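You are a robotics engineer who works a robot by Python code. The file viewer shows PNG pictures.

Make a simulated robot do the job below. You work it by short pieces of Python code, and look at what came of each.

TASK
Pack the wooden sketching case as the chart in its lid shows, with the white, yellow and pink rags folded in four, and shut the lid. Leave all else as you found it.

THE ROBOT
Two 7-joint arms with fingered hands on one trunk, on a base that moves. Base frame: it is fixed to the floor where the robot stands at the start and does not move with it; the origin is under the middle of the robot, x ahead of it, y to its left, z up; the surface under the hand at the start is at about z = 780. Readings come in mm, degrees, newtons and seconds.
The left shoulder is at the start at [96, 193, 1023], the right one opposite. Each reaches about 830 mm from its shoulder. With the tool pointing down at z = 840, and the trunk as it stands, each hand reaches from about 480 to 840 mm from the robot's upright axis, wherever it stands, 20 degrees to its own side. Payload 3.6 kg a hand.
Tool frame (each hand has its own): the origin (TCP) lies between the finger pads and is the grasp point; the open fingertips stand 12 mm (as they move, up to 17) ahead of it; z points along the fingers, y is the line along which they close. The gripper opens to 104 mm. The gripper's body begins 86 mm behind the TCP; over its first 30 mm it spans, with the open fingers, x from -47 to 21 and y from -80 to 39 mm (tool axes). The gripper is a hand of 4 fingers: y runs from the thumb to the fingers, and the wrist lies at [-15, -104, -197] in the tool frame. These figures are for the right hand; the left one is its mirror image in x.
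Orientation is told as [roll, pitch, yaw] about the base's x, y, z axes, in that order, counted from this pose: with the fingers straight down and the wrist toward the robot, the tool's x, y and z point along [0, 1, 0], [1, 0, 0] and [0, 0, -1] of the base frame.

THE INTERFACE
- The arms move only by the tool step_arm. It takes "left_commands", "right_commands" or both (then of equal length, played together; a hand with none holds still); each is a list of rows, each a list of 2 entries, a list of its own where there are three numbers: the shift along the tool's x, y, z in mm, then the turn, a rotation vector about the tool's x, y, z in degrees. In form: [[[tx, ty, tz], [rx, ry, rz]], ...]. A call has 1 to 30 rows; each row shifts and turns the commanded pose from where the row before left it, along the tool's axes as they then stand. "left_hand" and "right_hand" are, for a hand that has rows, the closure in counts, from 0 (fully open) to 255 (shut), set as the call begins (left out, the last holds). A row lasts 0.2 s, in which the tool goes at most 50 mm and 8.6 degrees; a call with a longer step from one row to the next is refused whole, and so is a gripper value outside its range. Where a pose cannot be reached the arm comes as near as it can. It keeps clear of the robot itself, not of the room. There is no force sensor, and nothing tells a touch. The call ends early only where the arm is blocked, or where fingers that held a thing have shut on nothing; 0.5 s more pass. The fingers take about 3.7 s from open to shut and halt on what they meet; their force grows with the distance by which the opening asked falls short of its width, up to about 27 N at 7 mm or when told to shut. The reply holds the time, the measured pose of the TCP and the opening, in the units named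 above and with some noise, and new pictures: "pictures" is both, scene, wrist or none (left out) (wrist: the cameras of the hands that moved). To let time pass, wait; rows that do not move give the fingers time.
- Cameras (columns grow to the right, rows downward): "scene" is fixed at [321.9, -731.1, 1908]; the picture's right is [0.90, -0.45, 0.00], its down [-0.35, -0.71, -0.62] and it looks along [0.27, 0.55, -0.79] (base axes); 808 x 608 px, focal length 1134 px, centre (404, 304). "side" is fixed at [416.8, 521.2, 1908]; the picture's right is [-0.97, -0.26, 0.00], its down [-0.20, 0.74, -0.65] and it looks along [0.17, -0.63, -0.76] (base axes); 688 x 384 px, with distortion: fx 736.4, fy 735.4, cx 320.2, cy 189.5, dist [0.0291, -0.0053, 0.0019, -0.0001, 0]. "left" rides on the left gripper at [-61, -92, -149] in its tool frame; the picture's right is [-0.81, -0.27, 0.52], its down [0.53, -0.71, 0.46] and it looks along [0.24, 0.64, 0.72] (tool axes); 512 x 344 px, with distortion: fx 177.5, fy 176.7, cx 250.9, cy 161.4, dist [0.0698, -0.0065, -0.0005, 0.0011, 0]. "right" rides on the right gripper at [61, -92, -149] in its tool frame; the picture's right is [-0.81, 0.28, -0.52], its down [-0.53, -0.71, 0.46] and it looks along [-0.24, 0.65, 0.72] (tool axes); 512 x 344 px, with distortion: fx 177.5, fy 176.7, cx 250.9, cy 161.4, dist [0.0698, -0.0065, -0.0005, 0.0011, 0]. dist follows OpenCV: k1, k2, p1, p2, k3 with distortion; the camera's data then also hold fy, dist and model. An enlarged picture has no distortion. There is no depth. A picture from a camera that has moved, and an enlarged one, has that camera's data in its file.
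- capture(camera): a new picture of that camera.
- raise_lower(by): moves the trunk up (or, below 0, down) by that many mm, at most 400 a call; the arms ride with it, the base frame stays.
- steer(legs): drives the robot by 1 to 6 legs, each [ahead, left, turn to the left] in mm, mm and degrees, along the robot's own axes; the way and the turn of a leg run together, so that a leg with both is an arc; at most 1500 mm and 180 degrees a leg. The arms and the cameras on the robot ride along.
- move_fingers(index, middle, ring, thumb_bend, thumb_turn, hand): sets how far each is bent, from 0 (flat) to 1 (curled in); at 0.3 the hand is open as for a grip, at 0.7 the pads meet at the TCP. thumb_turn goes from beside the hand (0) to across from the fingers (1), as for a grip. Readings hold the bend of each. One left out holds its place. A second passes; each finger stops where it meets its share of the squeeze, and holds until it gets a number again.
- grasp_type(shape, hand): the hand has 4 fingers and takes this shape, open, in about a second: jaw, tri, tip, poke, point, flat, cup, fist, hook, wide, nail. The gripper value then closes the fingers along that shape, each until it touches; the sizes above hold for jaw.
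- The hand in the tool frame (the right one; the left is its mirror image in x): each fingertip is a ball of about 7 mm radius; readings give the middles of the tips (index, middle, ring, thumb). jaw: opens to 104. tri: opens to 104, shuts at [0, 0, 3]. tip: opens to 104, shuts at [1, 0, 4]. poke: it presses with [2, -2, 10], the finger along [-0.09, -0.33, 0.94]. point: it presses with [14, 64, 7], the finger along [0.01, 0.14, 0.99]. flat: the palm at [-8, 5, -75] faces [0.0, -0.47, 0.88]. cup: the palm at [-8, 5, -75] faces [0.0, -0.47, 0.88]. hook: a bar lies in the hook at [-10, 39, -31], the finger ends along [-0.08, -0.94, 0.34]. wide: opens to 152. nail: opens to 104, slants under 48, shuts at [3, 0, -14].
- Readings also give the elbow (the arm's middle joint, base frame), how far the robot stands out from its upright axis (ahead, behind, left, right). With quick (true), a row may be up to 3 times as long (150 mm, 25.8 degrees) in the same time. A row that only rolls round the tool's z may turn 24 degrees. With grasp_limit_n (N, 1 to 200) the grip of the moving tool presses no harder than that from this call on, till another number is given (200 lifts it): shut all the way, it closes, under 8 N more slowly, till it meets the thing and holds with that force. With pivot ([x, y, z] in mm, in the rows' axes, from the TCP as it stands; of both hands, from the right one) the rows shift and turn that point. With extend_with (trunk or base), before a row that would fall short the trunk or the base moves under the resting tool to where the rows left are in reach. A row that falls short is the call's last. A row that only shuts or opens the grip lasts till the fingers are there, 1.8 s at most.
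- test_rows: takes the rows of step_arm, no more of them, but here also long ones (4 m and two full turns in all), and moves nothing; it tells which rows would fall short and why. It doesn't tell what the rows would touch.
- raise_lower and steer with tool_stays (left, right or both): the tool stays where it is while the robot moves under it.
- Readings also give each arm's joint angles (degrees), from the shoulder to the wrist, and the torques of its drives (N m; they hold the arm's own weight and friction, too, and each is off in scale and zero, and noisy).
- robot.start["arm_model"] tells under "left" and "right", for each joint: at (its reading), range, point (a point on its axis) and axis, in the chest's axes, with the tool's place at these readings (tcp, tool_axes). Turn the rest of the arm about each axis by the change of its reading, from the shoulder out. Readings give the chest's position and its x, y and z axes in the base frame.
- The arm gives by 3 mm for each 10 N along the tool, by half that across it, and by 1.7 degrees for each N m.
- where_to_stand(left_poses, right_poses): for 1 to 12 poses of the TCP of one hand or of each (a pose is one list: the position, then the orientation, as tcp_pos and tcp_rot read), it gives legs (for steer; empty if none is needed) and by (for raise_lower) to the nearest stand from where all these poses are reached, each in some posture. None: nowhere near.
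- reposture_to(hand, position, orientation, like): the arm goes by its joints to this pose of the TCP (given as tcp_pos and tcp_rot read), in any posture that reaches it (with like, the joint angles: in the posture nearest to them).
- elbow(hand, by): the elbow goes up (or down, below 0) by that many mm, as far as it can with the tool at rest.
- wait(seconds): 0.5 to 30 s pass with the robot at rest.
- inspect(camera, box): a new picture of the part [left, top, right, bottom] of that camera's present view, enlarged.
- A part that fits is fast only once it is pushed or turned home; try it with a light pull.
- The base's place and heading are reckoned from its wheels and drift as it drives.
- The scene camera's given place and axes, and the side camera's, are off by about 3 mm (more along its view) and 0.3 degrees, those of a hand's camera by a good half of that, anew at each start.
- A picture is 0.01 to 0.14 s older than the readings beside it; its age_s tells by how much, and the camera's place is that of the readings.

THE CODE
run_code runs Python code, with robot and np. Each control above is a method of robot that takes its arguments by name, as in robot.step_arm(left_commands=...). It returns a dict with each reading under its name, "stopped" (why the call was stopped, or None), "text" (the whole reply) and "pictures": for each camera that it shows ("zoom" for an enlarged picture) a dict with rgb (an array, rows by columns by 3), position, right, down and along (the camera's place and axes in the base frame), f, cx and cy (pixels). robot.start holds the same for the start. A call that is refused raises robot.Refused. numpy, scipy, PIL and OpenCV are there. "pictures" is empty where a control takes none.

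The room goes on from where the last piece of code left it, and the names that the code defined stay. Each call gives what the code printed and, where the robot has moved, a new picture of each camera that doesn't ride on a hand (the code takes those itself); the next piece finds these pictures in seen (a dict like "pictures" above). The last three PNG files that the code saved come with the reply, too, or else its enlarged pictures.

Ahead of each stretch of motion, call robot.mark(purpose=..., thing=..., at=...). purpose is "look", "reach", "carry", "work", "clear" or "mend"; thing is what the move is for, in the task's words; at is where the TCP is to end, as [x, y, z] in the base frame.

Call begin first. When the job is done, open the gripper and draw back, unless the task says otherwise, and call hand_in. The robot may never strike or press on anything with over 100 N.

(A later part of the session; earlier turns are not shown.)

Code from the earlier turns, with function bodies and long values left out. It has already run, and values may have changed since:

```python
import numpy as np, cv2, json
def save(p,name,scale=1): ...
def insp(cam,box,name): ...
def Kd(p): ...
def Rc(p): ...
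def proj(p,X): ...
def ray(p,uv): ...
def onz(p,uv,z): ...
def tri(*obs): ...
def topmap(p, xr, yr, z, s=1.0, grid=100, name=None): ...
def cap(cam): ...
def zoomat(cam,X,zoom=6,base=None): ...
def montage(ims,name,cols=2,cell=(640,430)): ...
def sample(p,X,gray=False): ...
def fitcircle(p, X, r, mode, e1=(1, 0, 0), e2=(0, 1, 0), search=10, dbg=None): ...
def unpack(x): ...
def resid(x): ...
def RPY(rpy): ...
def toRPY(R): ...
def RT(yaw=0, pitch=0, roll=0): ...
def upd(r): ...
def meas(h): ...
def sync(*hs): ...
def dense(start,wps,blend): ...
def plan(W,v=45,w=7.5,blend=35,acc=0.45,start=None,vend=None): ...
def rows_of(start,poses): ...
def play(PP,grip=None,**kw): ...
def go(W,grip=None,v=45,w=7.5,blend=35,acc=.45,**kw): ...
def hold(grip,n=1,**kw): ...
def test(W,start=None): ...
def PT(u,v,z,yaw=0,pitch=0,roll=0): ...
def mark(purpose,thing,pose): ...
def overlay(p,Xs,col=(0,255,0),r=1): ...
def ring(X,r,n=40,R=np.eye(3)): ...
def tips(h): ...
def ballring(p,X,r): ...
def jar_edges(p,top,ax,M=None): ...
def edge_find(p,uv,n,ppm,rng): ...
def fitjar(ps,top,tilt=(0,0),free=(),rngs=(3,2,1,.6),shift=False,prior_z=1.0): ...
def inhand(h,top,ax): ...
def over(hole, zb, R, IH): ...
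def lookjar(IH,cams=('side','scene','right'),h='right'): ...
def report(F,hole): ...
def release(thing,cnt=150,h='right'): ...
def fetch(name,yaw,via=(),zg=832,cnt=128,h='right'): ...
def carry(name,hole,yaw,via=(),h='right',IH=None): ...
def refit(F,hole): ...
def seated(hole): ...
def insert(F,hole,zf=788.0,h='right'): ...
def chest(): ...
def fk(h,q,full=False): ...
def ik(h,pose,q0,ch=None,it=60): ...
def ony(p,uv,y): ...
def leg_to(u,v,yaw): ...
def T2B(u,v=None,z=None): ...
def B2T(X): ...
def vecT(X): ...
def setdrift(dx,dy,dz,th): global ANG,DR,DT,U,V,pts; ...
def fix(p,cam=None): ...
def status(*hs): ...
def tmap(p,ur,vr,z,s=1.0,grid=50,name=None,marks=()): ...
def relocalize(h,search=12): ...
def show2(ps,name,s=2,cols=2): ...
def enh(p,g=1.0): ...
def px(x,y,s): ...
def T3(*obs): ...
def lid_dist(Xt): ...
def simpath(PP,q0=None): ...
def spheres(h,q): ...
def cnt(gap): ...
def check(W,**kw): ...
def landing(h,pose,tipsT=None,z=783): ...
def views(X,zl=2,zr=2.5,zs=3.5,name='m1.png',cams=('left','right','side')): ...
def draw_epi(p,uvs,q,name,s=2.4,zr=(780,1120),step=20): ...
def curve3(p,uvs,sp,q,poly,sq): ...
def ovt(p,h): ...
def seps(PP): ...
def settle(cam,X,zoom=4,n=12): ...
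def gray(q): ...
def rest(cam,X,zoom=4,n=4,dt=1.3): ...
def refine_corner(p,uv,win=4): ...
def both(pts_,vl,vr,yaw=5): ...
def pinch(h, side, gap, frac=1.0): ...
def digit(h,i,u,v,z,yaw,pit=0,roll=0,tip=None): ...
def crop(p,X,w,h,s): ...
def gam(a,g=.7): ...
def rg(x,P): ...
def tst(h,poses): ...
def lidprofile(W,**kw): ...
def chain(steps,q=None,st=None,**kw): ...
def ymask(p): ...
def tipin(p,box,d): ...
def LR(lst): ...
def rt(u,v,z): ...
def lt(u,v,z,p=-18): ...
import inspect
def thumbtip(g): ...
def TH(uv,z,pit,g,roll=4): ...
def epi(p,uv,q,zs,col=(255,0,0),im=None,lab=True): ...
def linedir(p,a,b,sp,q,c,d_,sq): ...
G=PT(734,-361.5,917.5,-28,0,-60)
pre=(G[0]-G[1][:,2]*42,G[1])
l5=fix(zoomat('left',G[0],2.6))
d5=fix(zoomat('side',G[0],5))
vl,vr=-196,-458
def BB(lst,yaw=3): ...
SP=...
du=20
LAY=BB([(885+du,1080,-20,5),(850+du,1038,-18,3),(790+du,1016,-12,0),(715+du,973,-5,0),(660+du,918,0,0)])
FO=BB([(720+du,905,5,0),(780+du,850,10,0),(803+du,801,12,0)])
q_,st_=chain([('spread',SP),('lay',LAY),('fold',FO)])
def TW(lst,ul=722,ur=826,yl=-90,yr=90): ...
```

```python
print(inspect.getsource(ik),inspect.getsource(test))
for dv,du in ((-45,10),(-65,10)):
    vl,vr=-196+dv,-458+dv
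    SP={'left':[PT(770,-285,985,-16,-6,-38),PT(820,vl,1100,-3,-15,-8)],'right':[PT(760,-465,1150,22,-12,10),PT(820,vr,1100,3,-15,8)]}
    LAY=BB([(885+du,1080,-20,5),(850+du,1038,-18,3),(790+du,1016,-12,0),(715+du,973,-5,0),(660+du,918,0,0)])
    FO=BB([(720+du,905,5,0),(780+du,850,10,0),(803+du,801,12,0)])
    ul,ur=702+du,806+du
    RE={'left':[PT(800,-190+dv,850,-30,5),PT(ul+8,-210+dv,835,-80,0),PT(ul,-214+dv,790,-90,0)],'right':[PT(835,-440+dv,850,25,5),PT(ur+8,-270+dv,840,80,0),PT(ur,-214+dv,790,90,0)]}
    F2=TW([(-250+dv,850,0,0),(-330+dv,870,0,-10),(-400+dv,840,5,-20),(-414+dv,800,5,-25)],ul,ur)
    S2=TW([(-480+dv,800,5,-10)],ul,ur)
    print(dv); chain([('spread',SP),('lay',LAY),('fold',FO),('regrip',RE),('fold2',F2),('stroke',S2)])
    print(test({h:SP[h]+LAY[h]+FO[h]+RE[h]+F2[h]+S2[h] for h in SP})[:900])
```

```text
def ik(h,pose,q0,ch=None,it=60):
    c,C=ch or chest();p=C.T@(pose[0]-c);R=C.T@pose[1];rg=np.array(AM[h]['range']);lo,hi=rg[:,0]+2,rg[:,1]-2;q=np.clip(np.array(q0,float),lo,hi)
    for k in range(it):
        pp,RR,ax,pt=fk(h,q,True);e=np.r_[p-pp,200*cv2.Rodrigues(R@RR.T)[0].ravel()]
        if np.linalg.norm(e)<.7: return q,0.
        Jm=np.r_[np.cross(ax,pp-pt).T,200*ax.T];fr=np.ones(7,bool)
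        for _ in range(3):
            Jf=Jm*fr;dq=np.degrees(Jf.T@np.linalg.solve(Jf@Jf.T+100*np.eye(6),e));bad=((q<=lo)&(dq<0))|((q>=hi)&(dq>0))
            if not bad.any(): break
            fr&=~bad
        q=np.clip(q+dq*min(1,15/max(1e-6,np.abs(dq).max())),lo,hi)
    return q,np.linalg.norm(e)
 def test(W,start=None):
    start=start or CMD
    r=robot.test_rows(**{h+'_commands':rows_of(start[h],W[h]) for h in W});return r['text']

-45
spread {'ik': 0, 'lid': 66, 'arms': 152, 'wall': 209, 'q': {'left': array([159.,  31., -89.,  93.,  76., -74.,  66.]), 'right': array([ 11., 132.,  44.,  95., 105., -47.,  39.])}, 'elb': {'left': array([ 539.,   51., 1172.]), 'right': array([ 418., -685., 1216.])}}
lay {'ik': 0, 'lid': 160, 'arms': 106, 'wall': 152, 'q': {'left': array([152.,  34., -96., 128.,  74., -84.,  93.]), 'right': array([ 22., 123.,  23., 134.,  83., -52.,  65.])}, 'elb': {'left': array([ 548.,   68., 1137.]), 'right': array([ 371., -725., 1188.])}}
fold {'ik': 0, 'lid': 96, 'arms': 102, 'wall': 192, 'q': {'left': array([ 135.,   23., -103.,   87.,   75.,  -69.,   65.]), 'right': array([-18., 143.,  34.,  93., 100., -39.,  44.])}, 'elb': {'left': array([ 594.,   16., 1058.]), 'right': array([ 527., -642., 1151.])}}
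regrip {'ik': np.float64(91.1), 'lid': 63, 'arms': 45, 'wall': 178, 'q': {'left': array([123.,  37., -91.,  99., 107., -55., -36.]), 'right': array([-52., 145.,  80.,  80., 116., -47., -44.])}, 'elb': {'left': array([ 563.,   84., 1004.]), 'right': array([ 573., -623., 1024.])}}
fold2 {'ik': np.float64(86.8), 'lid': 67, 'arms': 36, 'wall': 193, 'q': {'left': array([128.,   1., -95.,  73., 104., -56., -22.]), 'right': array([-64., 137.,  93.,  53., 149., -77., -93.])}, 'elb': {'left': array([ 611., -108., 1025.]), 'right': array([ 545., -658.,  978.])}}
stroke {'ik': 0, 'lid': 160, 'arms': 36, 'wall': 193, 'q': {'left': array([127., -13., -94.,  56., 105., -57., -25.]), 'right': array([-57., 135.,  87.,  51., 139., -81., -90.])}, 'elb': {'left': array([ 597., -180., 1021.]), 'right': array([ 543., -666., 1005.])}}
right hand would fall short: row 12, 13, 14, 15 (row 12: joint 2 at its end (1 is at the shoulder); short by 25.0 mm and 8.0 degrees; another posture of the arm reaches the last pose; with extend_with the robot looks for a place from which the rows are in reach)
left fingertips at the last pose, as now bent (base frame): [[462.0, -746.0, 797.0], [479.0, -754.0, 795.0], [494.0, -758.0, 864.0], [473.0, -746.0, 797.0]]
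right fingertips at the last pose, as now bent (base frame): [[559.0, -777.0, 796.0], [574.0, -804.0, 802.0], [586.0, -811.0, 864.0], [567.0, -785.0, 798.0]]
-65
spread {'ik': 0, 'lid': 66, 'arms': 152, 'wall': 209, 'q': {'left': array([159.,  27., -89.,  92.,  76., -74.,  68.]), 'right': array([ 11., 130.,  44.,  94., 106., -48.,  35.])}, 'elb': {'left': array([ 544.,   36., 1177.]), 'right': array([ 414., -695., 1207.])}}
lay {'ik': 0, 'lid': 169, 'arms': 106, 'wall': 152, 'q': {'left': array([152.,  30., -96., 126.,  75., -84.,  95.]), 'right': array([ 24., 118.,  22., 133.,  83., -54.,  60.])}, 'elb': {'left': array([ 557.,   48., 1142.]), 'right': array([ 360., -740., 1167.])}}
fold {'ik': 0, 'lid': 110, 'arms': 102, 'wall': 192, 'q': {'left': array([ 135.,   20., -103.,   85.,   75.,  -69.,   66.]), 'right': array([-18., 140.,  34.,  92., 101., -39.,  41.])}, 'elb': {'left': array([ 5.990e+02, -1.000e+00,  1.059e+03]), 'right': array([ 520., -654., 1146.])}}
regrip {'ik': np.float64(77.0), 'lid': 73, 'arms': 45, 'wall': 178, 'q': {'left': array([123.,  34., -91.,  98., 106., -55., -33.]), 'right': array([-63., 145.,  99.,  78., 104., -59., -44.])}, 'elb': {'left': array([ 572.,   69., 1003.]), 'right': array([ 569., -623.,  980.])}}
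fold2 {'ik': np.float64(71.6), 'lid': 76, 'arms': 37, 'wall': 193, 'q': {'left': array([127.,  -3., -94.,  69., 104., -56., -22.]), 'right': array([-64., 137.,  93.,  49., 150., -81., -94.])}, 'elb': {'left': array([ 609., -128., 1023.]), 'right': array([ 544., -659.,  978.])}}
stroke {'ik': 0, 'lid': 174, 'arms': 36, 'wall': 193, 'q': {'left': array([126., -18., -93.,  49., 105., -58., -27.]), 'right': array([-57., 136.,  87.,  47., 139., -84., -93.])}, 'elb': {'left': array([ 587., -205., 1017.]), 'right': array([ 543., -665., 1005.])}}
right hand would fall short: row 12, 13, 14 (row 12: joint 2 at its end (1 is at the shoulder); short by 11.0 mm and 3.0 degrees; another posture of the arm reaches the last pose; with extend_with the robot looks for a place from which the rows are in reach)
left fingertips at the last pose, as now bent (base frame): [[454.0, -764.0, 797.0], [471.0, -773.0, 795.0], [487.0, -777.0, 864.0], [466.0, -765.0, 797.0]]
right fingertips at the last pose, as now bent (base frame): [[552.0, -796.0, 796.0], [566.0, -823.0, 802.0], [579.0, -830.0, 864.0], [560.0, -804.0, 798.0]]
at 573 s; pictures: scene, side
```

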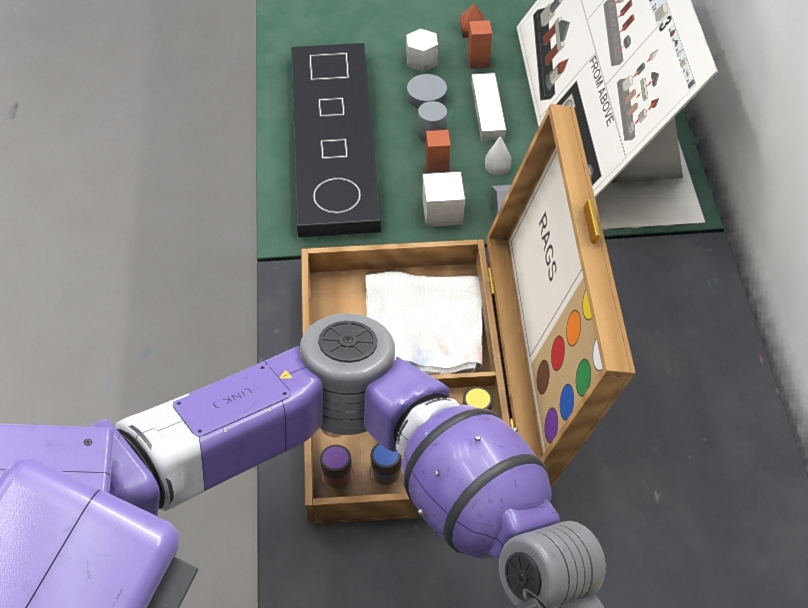

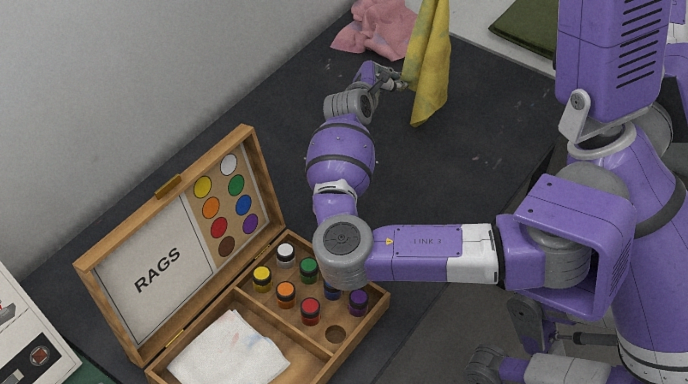

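```python
for dv,du,sep in ((-25,10,104),(-35,10,104),(-35,10,112)):
    vl,vr=-196+dv,-458+dv
    SP={'left':[PT(770,-285,985,-16,-6,-38),PT(820,vl,1100,-3,-15,-8)],'right':[PT(760,-465,1150,22,-12,10),PT(820,vr,1100,3,-15,8)]}
    LAY=BB([(885+du,1080,-20,5),(850+du,1038,-18,3),(790+du,1016,-12,0),(715+du,973,-5,0),(660+du,918,0,0)])
    FO=BB([(720+du,905,5,0),(780+du,850,10,0),(803+du,801,12,0)])
    ur,ul=754+du-sep/2,754+du+sep/2
    RE={'left':[PT(820,-190+dv,850,-30,5),PT(ul,-210+dv,835,-80,0),PT(ul,-214+dv,790,-90,0)],'right':[PT(780,-440+dv,850,25,5),PT(ur,-270+dv,840,80,0),PT(ur,-214+dv,790,90,0)]}
    F2=TW([(-250+dv,850,0,0),(-330+dv,870,0,-10),(-400+dv,840,0,-20),(-414+dv,800,0,-25)],ul,ur)
    S2=TW([(-470+dv,800,0,-10)],ul,ur)
    print(dv); q_,st_=chain([('spread',SP),('lay',LAY),('fold',FO)]) if False else (None,None)
    chain([('all',{h:SP[h]+LAY[h]+FO[h] for h in SP}),('regrip',RE),('fold2',F2),('stroke',S2)])
    print([l for l in test({h:SP[h]+LAY[h]+FO[h]+RE[h]+F2[h]+S2[h] for h in SP}).split('\n') if 'fingertips' not in l])
```

```text
-25
all {'ik': 0, 'lid': 66, 'arms': 103, 'wall': 150, 'q': {'left': array([ 135.,   27., -103.,   89.,   75.,  -69.,   64.]), 'right': array([-19., 145.,  35.,  94.,  99., -40.,  48.])}, 'elb': {'left': array([ 588.,   32., 1057.]), 'right': array([ 533., -633., 1152.])}}
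regrip {'ik': np.float64(38.7), 'lid': 22, 'arms': 25, 'wall': 191, 'q': {'left': array([120.,  26., -85.,  66., 114., -67., -57.]), 'right': array([-51., 145.,  80.,  99., 106., -45., -28.])}, 'elb': {'left': array([590.,  27., 992.]), 'right': array([ 573., -623., 1029.])}}
fold2 {'ik': np.float64(33.3), 'lid': 26, 'arms': 25, 'wall': 193, 'q': {'left': array([123.,  -8., -86.,  36., 113., -65., -53.]), 'right': array([-64., 117.,  89.,  92., 148., -59., -86.])}, 'elb': {'left': array([ 603., -156., 1003.]), 'right': array([ 467., -732.,  990.])}}
stroke {'ik': np.float64(9.4), 'lid': 184, 'arms': 29, 'wall': 193, 'q': {'left': array([124., -21., -90.,  19., 119., -63., -58.]), 'right': array([-55., 115.,  85.,  92., 135., -65., -76.])}, 'elb': {'left': array([ 580., -221., 1008.]), 'right': array([ 460., -738., 1014.])}}
["left hand would fall short: row 18 (row 18: the arm would meet the robot's body; short by 26.0 mm and 0.0 degrees; the last pose is in reach with the trunk moved by -100.0 mm; with extend_with the robot looks for a place from which the rows are in reach)", 'right hand would fall short: row 13, 14 (row 13: joint 2 at its end (1 is at the shoulder); short by 25.0 mm and 3.0 degrees; another posture of the arm reaches the last pose; with extend_with the robot looks for a place from which the rows are in reach)']
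-35
all {'ik': 0, 'lid': 66, 'arms': 102, 'wall': 150, 'q': {'left': array([ 135.,   25., -103.,   88.,   75.,  -69.,   65.]), 'right': array([-18., 145.,  34.,  93., 100., -39.,  46.])}, 'elb': {'left': array([ 591.,   24., 1058.]), 'right': array([ 530., -635., 1154.])}}
regrip {'ik': np.float64(30.4), 'lid': 28, 'arms': 26, 'wall': 191, 'q': {'left': array([120.,  24., -85.,  65., 113., -67., -56.]), 'right': array([-53., 145.,  83.,  99., 105., -49., -29.])}, 'elb': {'left': array([593.,  20., 991.]), 'right': array([ 573., -623., 1020.])}}
fold2 {'ik': np.float64(22.8), 'lid': 32, 'arms': 30, 'wall': 193, 'q': {'left': array([123., -11., -85.,  32., 113., -65., -54.]), 'right': array([-64., 117.,  89.,  91., 149., -60., -87.])}, 'elb': {'left': array([ 599., -171., 1004.]), 'right': array([ 463., -734.,  991.])}}
stroke {'ik': np.float64(13.4), 'lid': 199, 'arms': 27, 'wall': 193, 'q': {'left': array([124., -21., -90.,  21., 118., -62., -56.]), 'right': array([-55., 115.,  85.,  91., 135., -66., -77.])}, 'elb': {'left': array([ 580., -221., 1008.]), 'right': array([ 457., -739., 1014.])}}
['left hand would fall short: row 18 (row 18: the arm is stretched; short by 35.0 mm and 0.0 degrees; no clear posture reaches the last pose from here; it does with the base 100.0 mm ahead and 0.0 to the left; it does with the tool turned by [-11.0, -28.0, 0.0] degrees about the base axes; with extend_with the robot looks for a place from which the rows are in reach)', 'right hand would fall short: row 13 (row 13: joint 2 at its end (1 is at the shoulder); short by 14.0 mm and 2.0 degrees; another posture of the arm reaches the last pose; with extend_with the robot looks for a place from which the rows are in reach)']
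-35
all {'ik': 0, 'lid': 66, 'arms': 102, 'wall': 150, 'q': {'left': array([ 135.,   25., -103.,   88.,   75.,  -69.,   65.]), 'right': array([-18., 145.,  34.,  93., 100., -39.,  46.])}, 'elb': {'left': array([ 591.,   24., 1058.]), 'right': array([ 530., -635., 1154.])}}
regrip {'ik': np.float64(26.7), 'lid': 28, 'arms': 36, 'wall': 189, 'q': {'left': array([120.,  24., -85.,  64., 114., -67., -57.]), 'right': array([-52., 145.,  82., 100., 106., -48., -29.])}, 'elb': {'left': array([594.,  16., 991.]), 'right': array([ 573., -623., 1023.])}}
fold2 {'ik': np.float64(20.3), 'lid': 32, 'arms': 38, 'wall': 189, 'q': {'left': array([123., -13., -85.,  27., 114., -66., -56.]), 'right': array([-64., 116.,  89.,  92., 149., -60., -86.])}, 'elb': {'left': array([ 596., -181., 1005.]), 'right': array([ 460., -736.,  992.])}}
stroke {'ik': np.float64(15.6), 'lid': 208, 'arms': 33, 'wall': 189, 'q': {'left': array([124., -21., -90.,  20., 118., -61., -57.]), 'right': array([-56., 114.,  85.,  92., 135., -66., -77.])}, 'elb': {'left': array([ 580., -221., 1008.]), 'right': array([ 453., -741., 1013.])}}
["left hand would fall short: row 18 (row 18: the arm would meet the robot's body; short by 42.0 mm and 0.0 degrees; no clear posture reaches the last pose from here; it does with the base 100.0 mm ahead and 0.0 to the left; it does with the tool turned by [-11.0, -28.0, 0.0] degrees about the base axes; with extend_with the robot looks for a place from which the rows are in reach)", 'right hand would fall short: row 13 (row 13: joint 2 at its end (1 is at the shoulder); short by 10.0 mm and 1.0 degrees; another posture of the arm reaches the last pose; with extend_with the robot looks for a place from which the rows are in reach)']
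at 573 s; pictures: scene, side
```

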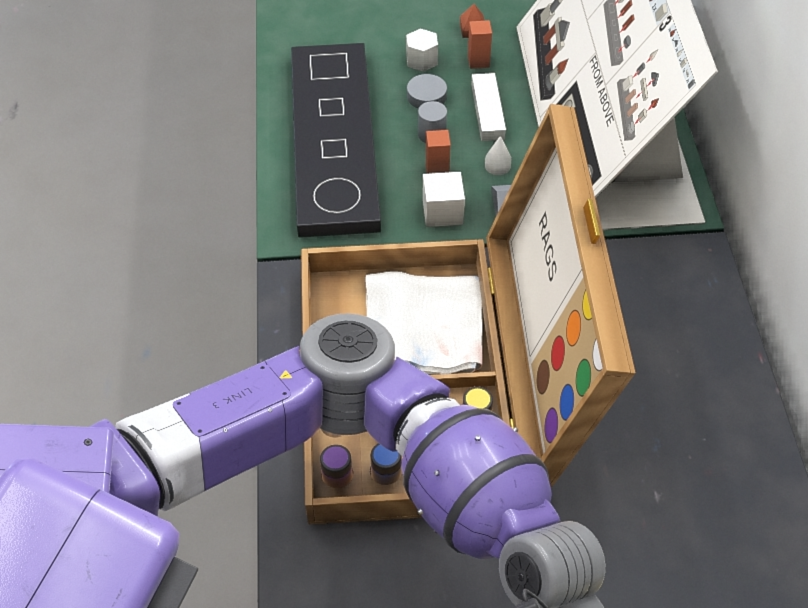

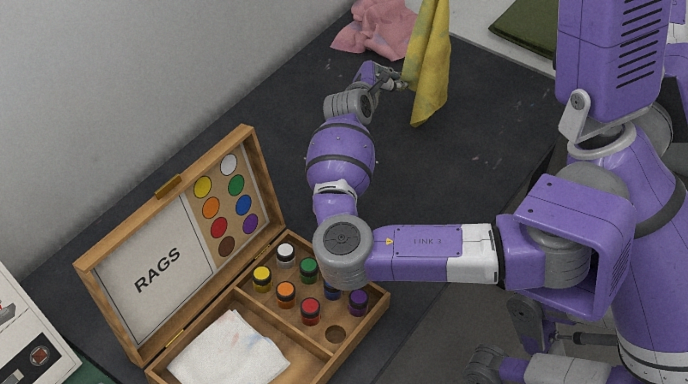

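```python
for dv,du,sep in ((-45,-30,106),(-45,-45,106)):
    vl,vr=-196+dv,-458+dv
    SP={'left':[PT(765,-285,985,-16,-6,-38),PT(810,vl,1100,-3,-15,-8)],'right':[PT(755,-465,1150,22,-12,10),PT(810,vr,1100,3,-15,8)]}
    LAY=BB([(885+du,1080,-15,5),(850+du,1038,-12,3),(790+du,1016,-5,0),(715+du,973,5,0),(660+du,918,14,0)])
    FO=BB([(720+du,905,15,0),(780+du,850,18,0),(803+du,801,20,0)])
    ur,ul=754+du-sep/2,754+du+sep/2
    RE={'left':[PT(810+du,-190+dv,850,-30,5),PT(ul,-210+dv,835,-80,0),PT(ul,-214+dv,790,-90,0)],'right':[PT(770+du,-440+dv,850,25,5),PT(ur,-270+dv,840,80,0),PT(ur,-214+dv,790,90,0)]}
    F2=TW([(-250+dv,850,0,0),(-330+dv,870,0,-10),(-400+dv,840,0,-20),(-414+dv,800,0,-25)],ul,ur)
    S2=TW([(-480+dv,800,-12,-10)],ul,ur)
    print(dv,du)
    chain([('lay',{h:SP[h]+LAY[h] for h in SP}),('fo',FO),('regrip',RE),('fold2',F2),('stroke',S2)])
    print([l for l in test({h:SP[h]+LAY[h]+FO[h]+RE[h]+F2[h]+S2[h] for h in SP}).split('\n') if 'fingertips' not in l])
```

```text
-45 -30
lay {'ik': 0, 'lid': 66, 'arms': 102, 'wall': 191, 'q': {'left': array([152.,  33., -94., 125.,  90., -86.,  88.]), 'right': array([ 21., 123.,  28., 131., 101., -61.,  54.])}, 'elb': {'left': array([ 549.,   65., 1139.]), 'right': array([ 376., -722., 1191.])}}
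fo {'ik': 0, 'lid': 100, 'arms': 100, 'wall': 224, 'q': {'left': array([ 135.,   24., -102.,   90.,   82.,  -74.,   64.]), 'right': array([-17., 141.,  35.,  96., 106., -46.,  41.])}, 'elb': {'left': array([ 592.,   20., 1060.]), 'right': array([ 520., -649., 1153.])}}
regrip {'ik': 0, 'lid': 40, 'arms': 36, 'wall': 224, 'q': {'left': array([121.,  29., -87.,  79., 111., -62., -47.]), 'right': array([-47., 145.,  75., 108., 107., -43., -26.])}, 'elb': {'left': array([583.,  46., 995.]), 'right': array([ 571., -623., 1046.])}}
fold2 {'ik': 0, 'lid': 44, 'arms': 36, 'wall': 232, 'q': {'left': array([123.,  -4., -89.,  53., 109., -59., -40.]), 'right': array([-64., 109.,  87., 100., 148., -58., -87.])}, 'elb': {'left': array([ 608., -131., 1004.]), 'right': array([ 428., -753.,  997.])}}
stroke {'ik': 0, 'lid': 169, 'arms': 38, 'wall': 232, 'q': {'left': array([118., -11., -83.,  44., 112., -52., -49.]), 'right': array([-56., 106.,  85.,  99., 134., -66., -77.])}, 'elb': {'left': array([ 597., -168.,  979.]), 'right': array([ 416., -759., 1014.])}}
['every row is in reach']
-45 -45
lay {'ik': 0, 'lid': 66, 'arms': 102, 'wall': 207, 'q': {'left': array([153.,  34., -93., 127.,  91., -86.,  91.]), 'right': array([ 23., 121.,  27., 134., 101., -63.,  55.])}, 'elb': {'left': array([ 547.,   66., 1142.]), 'right': array([ 366., -728., 1185.])}}
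fo {'ik': 0, 'lid': 105, 'arms': 100, 'wall': 239, 'q': {'left': array([ 136.,   25., -102.,   94.,   82.,  -74.,   67.]), 'right': array([-15., 140.,  34., 100., 103., -46.,  43.])}, 'elb': {'left': array([ 589.,   27., 1063.]), 'right': array([ 512., -656., 1157.])}}
regrip {'ik': 0, 'lid': 44, 'arms': 36, 'wall': 239, 'q': {'left': array([122.,  31., -89.,  84., 111., -60., -45.]), 'right': array([-43., 145.,  70., 111., 108., -39., -24.])}, 'elb': {'left': array([578.,  56., 998.]), 'right': array([ 569., -624., 1063.])}}
fold2 {'ik': 0, 'lid': 49, 'arms': 36, 'wall': 247, 'q': {'left': array([124.,  -1., -91.,  59., 109., -57., -36.]), 'right': array([-61., 107.,  83., 104., 149., -56., -87.])}, 'elb': {'left': array([ 610., -118., 1008.]), 'right': array([ 417., -758., 1003.])}}
stroke {'ik': 0, 'lid': 161, 'arms': 38, 'wall': 247, 'q': {'left': array([118.,  -8., -85.,  51., 111., -49., -44.]), 'right': array([-53., 104.,  82., 103., 134., -65., -77.])}, 'elb': {'left': array([ 601., -152.,  980.]), 'right': array([ 403., -764., 1018.])}}
['every row is in reach']
at 573 s; pictures: scene, side
```

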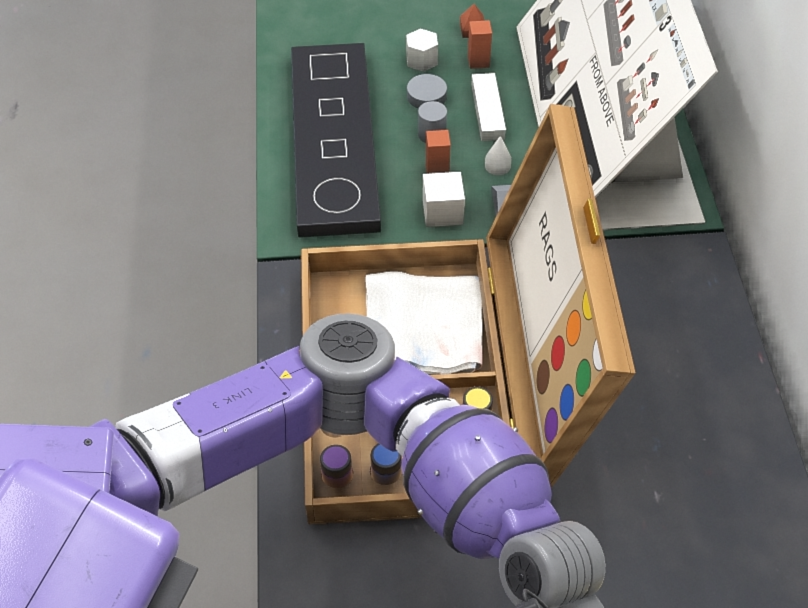

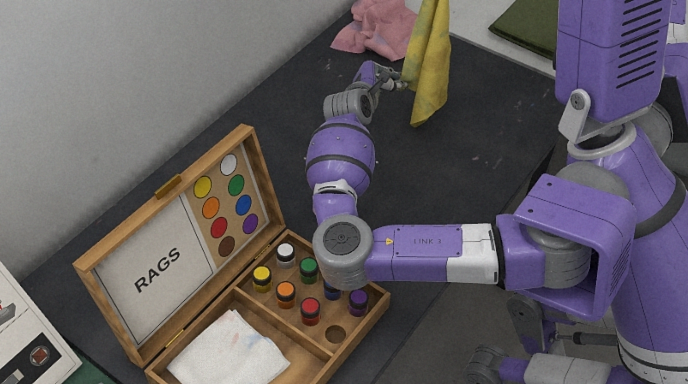

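```python
du,dv=-45,-50
vl,vr=-196+dv,-458+dv
SP={'left':[PT(785,-272,1065,-12,-10,-26),PT(838,vl,1095,-3,-15,-6)],'right':[PT(775,-482,1178,18,-12,10),PT(838,vr,1095,3,-15,6)]}
PP=plan(SP,26,6,50); print([round(np.linalg.norm(a[0]-b[0])) for a,b in zip(PP['left'],PP['right'])])
s,t=check(SP)
if 'short' not in t:
    mark('work','yellow rag',SP['right'][-1])
    go(SP,v=26,w=6,blend=50,acc=.25)
    status()
    lf=fix(cap('left')); rf=fix(cap('right')); d1=fix(zoomat('side',T2B(838,-377,900),2.5))
    montage([lf,rf,d1],'a.png',cell=(768,520))
```

```text
[264, 255, 244, 235, 230, 228, 229, 232, 235, 240, 245, 253, 259, 262]
{'ik': 0, 'lid': 67, 'arms': 142, 'wall': 191, 'q': {'left': array([159.,  27., -91.,  89.,  76., -73.,  64.]), 'right': array([  9., 135.,  43.,  91., 105., -46.,  37.])}, 'elb': {'left': array([ 545.,   36., 1175.]), 'right': array([ 430., -675., 1219.])}} every row is in reach
left T [ 836.9 -248.1 1094.8] rpy [ -5.7 -15.2  -3.1] err [-1.1 -2.1 -0.2] [ 0.2 -0.3 -0.1] gap 0.0 q [153.9, 27.0, -84.3, 88.9, 71.3, -77.4, 62.8] elb [ 557.   33. 1157.]
right T [ 837.7 -506.1 1095.1] rpy [  5.9 -15.2   3. ] err [-0.3  1.9  0.1] [-0.2 -0.2 -0.1] gap 0.0 q [8.7, 134.9, 43.1, 91.7, 104.9, -45.8, 37.8] elb [ 430. -674. 1218.]
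t 576.4 stopped None
at 579 s; pictures: scene, side, a.png
```

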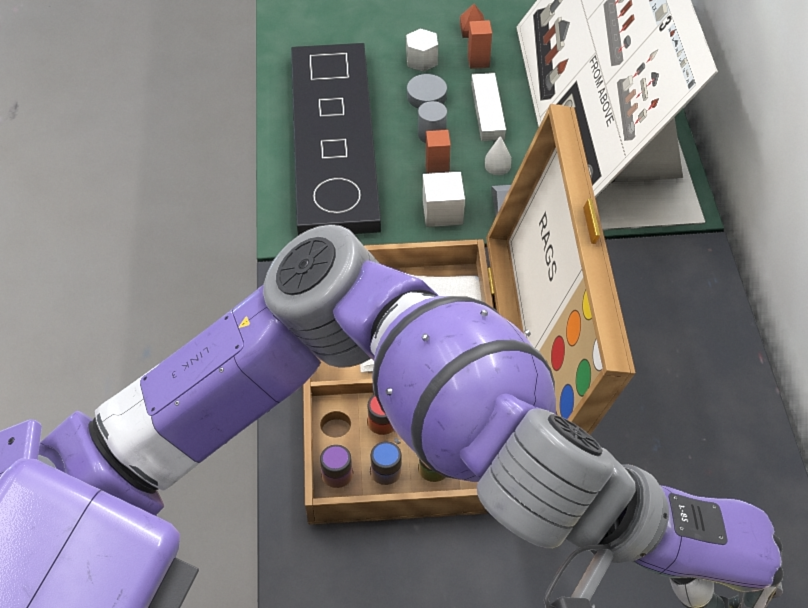

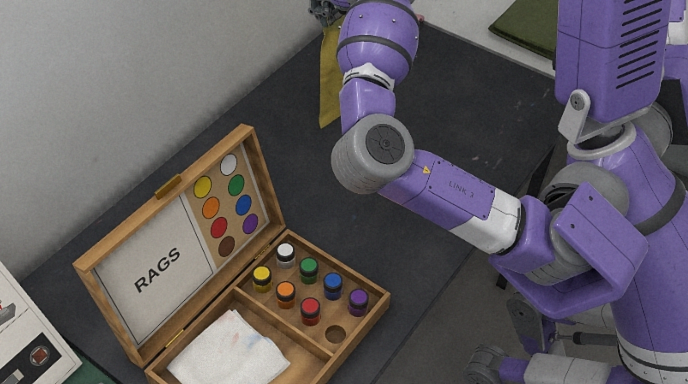

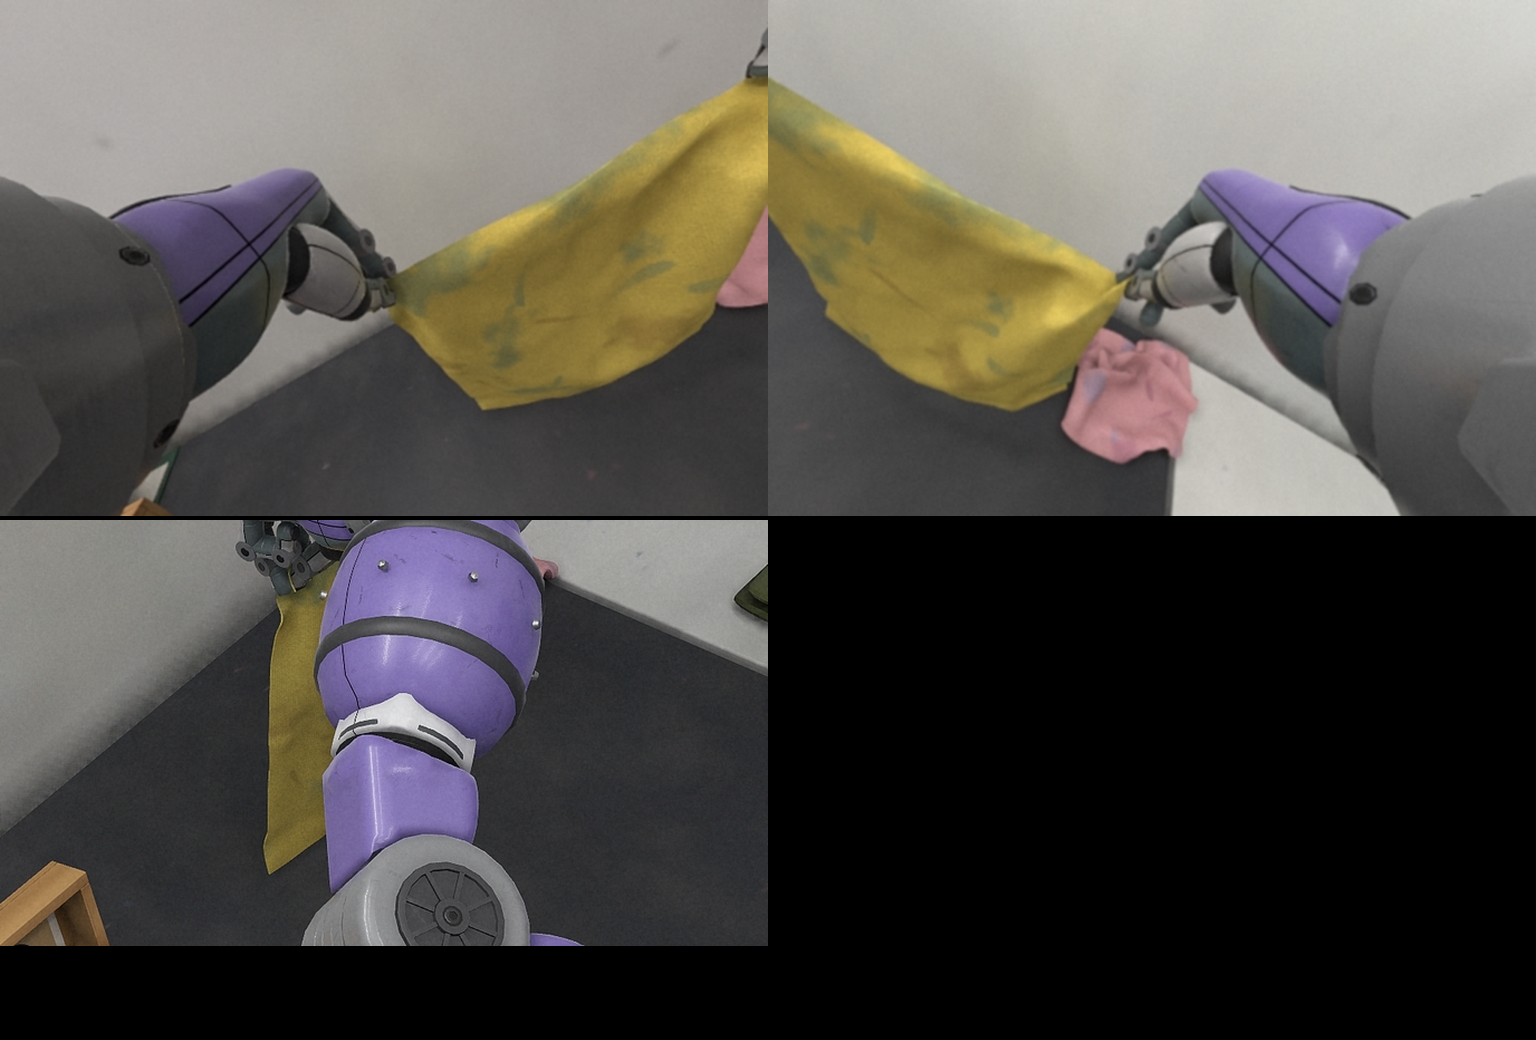

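```python
vl,vr=-248,-505
LAY=BB([(832,1068,-14,5),(805,1038,-12,3),(745,1016,-5,0),(670,973,5,0),(620,922,14,0)])
s,t=check(LAY)
if 'short' not in t:
    mark('work','yellow rag',LAY['right'][-1])
    go(LAY,v=24,w=6,blend=30,acc=.3)
    status()
    lf=fix(cap('left')); rf=fix(cap('right')); d1=fix(zoomat('side',T2B(720,-377,790),2.5))
    montage([lf,rf,d1],'a.png',cell=(768,520))
    m=[tmap(p_,(600,880),(-560,-190),785,2,grid=20) for p_ in (lf,rf,d1)]
    montage(m,'b.png',cell=(740,560))
```

```text
{'ik': 0, 'lid': 177, 'arms': 97, 'wall': 193, 'q': {'left': array([147.,  32., -87., 125.,  89., -92.,  90.]), 'right': array([ 24., 122.,  27., 132., 102., -62.,  54.])}, 'elb': {'left': array([ 560.,   59., 1121.]), 'right': array([ 366., -725., 1189.])}} every row is in reach
left T [ 619.9 -248.8  922.1] rpy [ 0.3 13.6 -2.8] err [-0.1 -0.8  0.1] [ 0.1 -0.5  0.1] gap 0.0 q [147.3, 31.6, -86.8, 125.5, 88.9, -91.9, 90.8] elb [ 560.   57. 1122.]
right T [ 619.9 -504.3  921.4] rpy [ 0.2 13.6  2.9] err [-0.1  0.7 -0.6] [ 0.1 -0.4 -0.2] gap 0.0 q [24.1, 122.1, 26.3, 132.7, 101.3, -61.8, 54.5] elb [ 365. -725. 1189.]
t 582.9 stopped None
at 583 s; pictures: scene, side, a.png, b.png
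```

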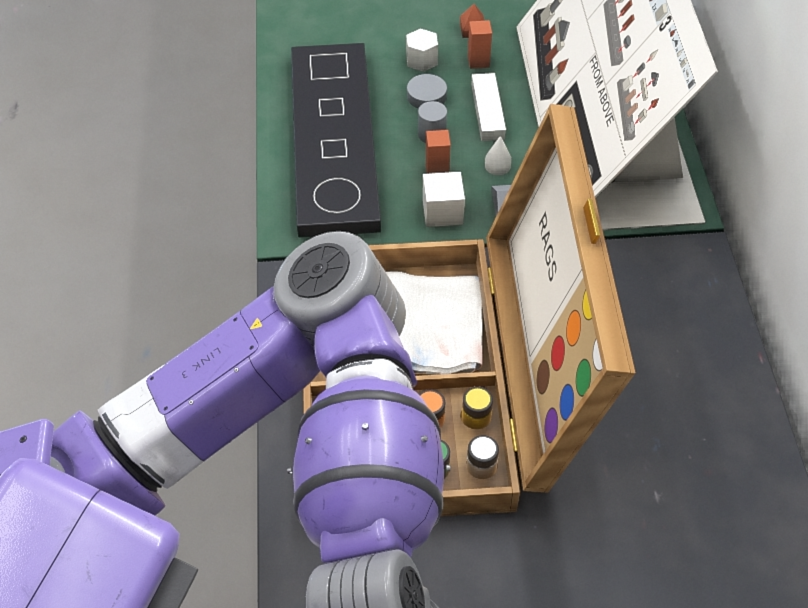

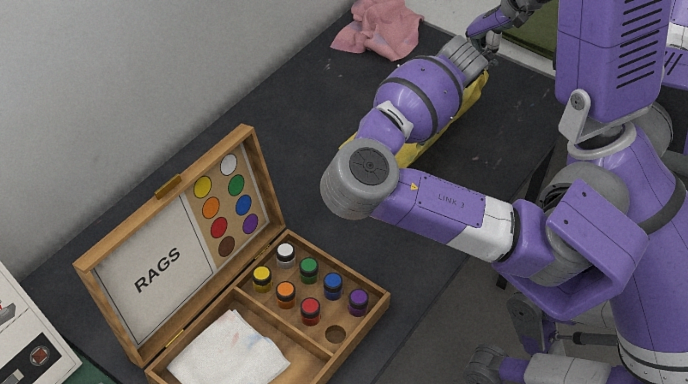

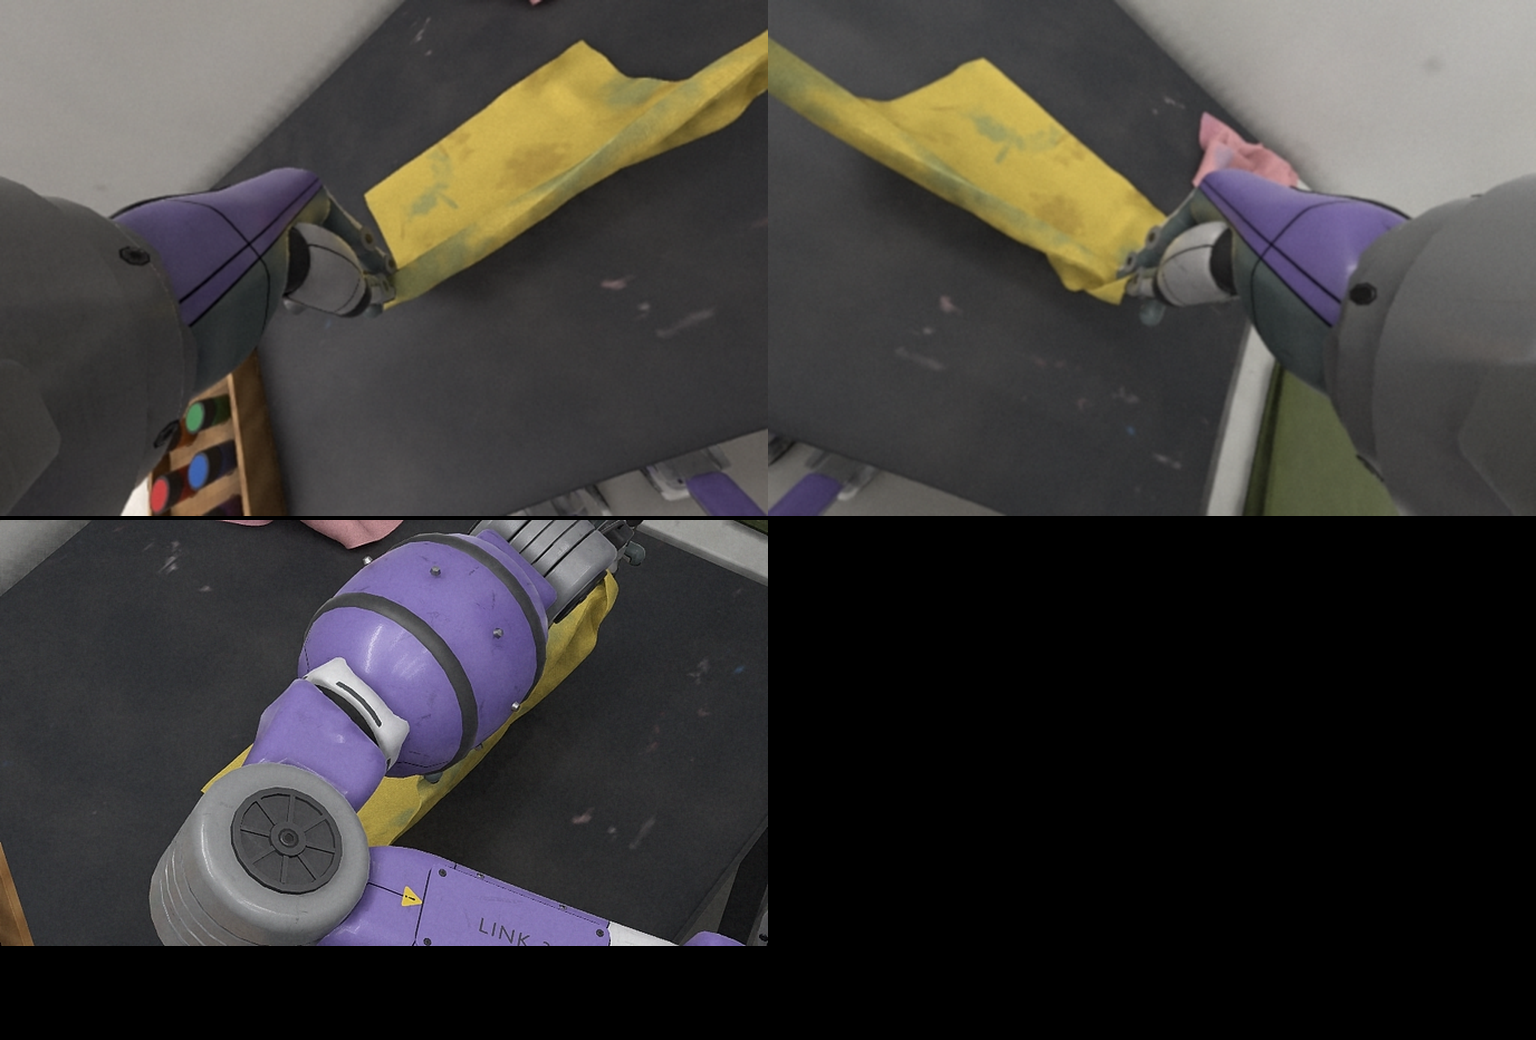

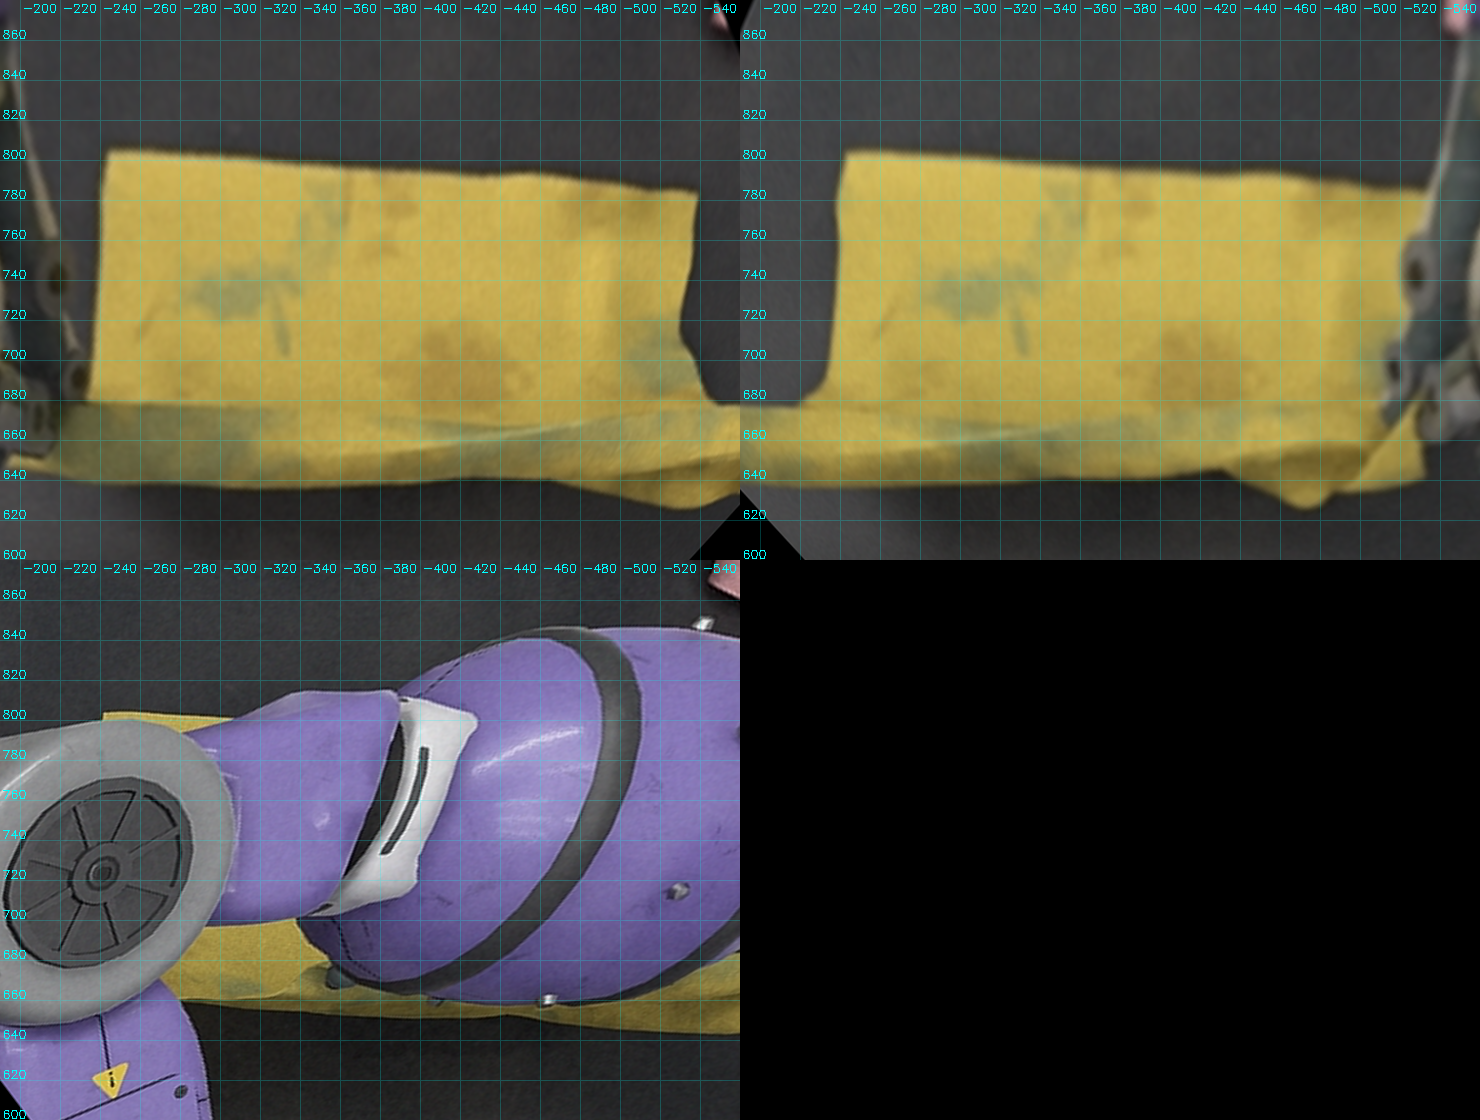

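```python
FO={'left':[PT(700,-254,905,-6,13),PT(761,-259,850,-7,13),PT(784,-261,806,-7,13)],'right':[PT(680,-510,905,0,13),PT(740,-515,850,-1,13),PT(763,-517,806,-1,13)]}
s,t=check(FO)
if 'short' not in t:
    mark('work','yellow rag',FO['right'][-1])
    go(FO,v=24,w=6,blend=45,acc=.3)
    status()
    lf=fix(cap('left')); rf=fix(cap('right'))
    l1=fix(zoomat('left',T2B(785,-255,790),3)); r1=fix(zoomat('right',T2B(765,-520,790),3))
    l2=fix(zoomat('left',T2B(765,-520,790),5)); r2=fix(zoomat('right',T2B(785,-255,790),5))
    d1=fix(zoomat('side',T2B(785,-255,790),6))
    montage([lf,rf,l1,r1,l2,r2],'a.png',cell=(768,520))
    montage([d1],'b.png',cols=1,cell=(768,430))
```

```text
{'ik': 0, 'lid': 110, 'arms': 97, 'wall': 220, 'q': {'left': array([131.,  24., -96.,  92.,  72., -74.,  65.]), 'right': array([-11., 138.,  29., 106.,  92., -41.,  56.])}, 'elb': {'left': array([ 595.,   17., 1043.]), 'right': array([ 495., -668., 1166.])}} every row is in reach
left T [ 783.9 -261.7  806.8] rpy [ 0.2 12.6 -6.7] err [-0.1 -0.7  0.8] [-0.  -0.4  0.2] gap 0.0 q [131.6, 23.5, -96.7, 92.8, 71.9, -74.3, 65.8] elb [ 595.   16. 1045.]
right T [ 763.5 -516.4  805.7] rpy [-0.  12.6 -1. ] err [ 0.5  0.6 -0.3] [-0.2 -0.4 -0. ] gap 0.0 q [-13.0, 135.1, 33.1, 105.7, 89.4, -43.9, 56.4] elb [ 494. -676. 1155.]
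t 586.0 stopped None
at 586 s; pictures: scene, side, a.png, b.png
```

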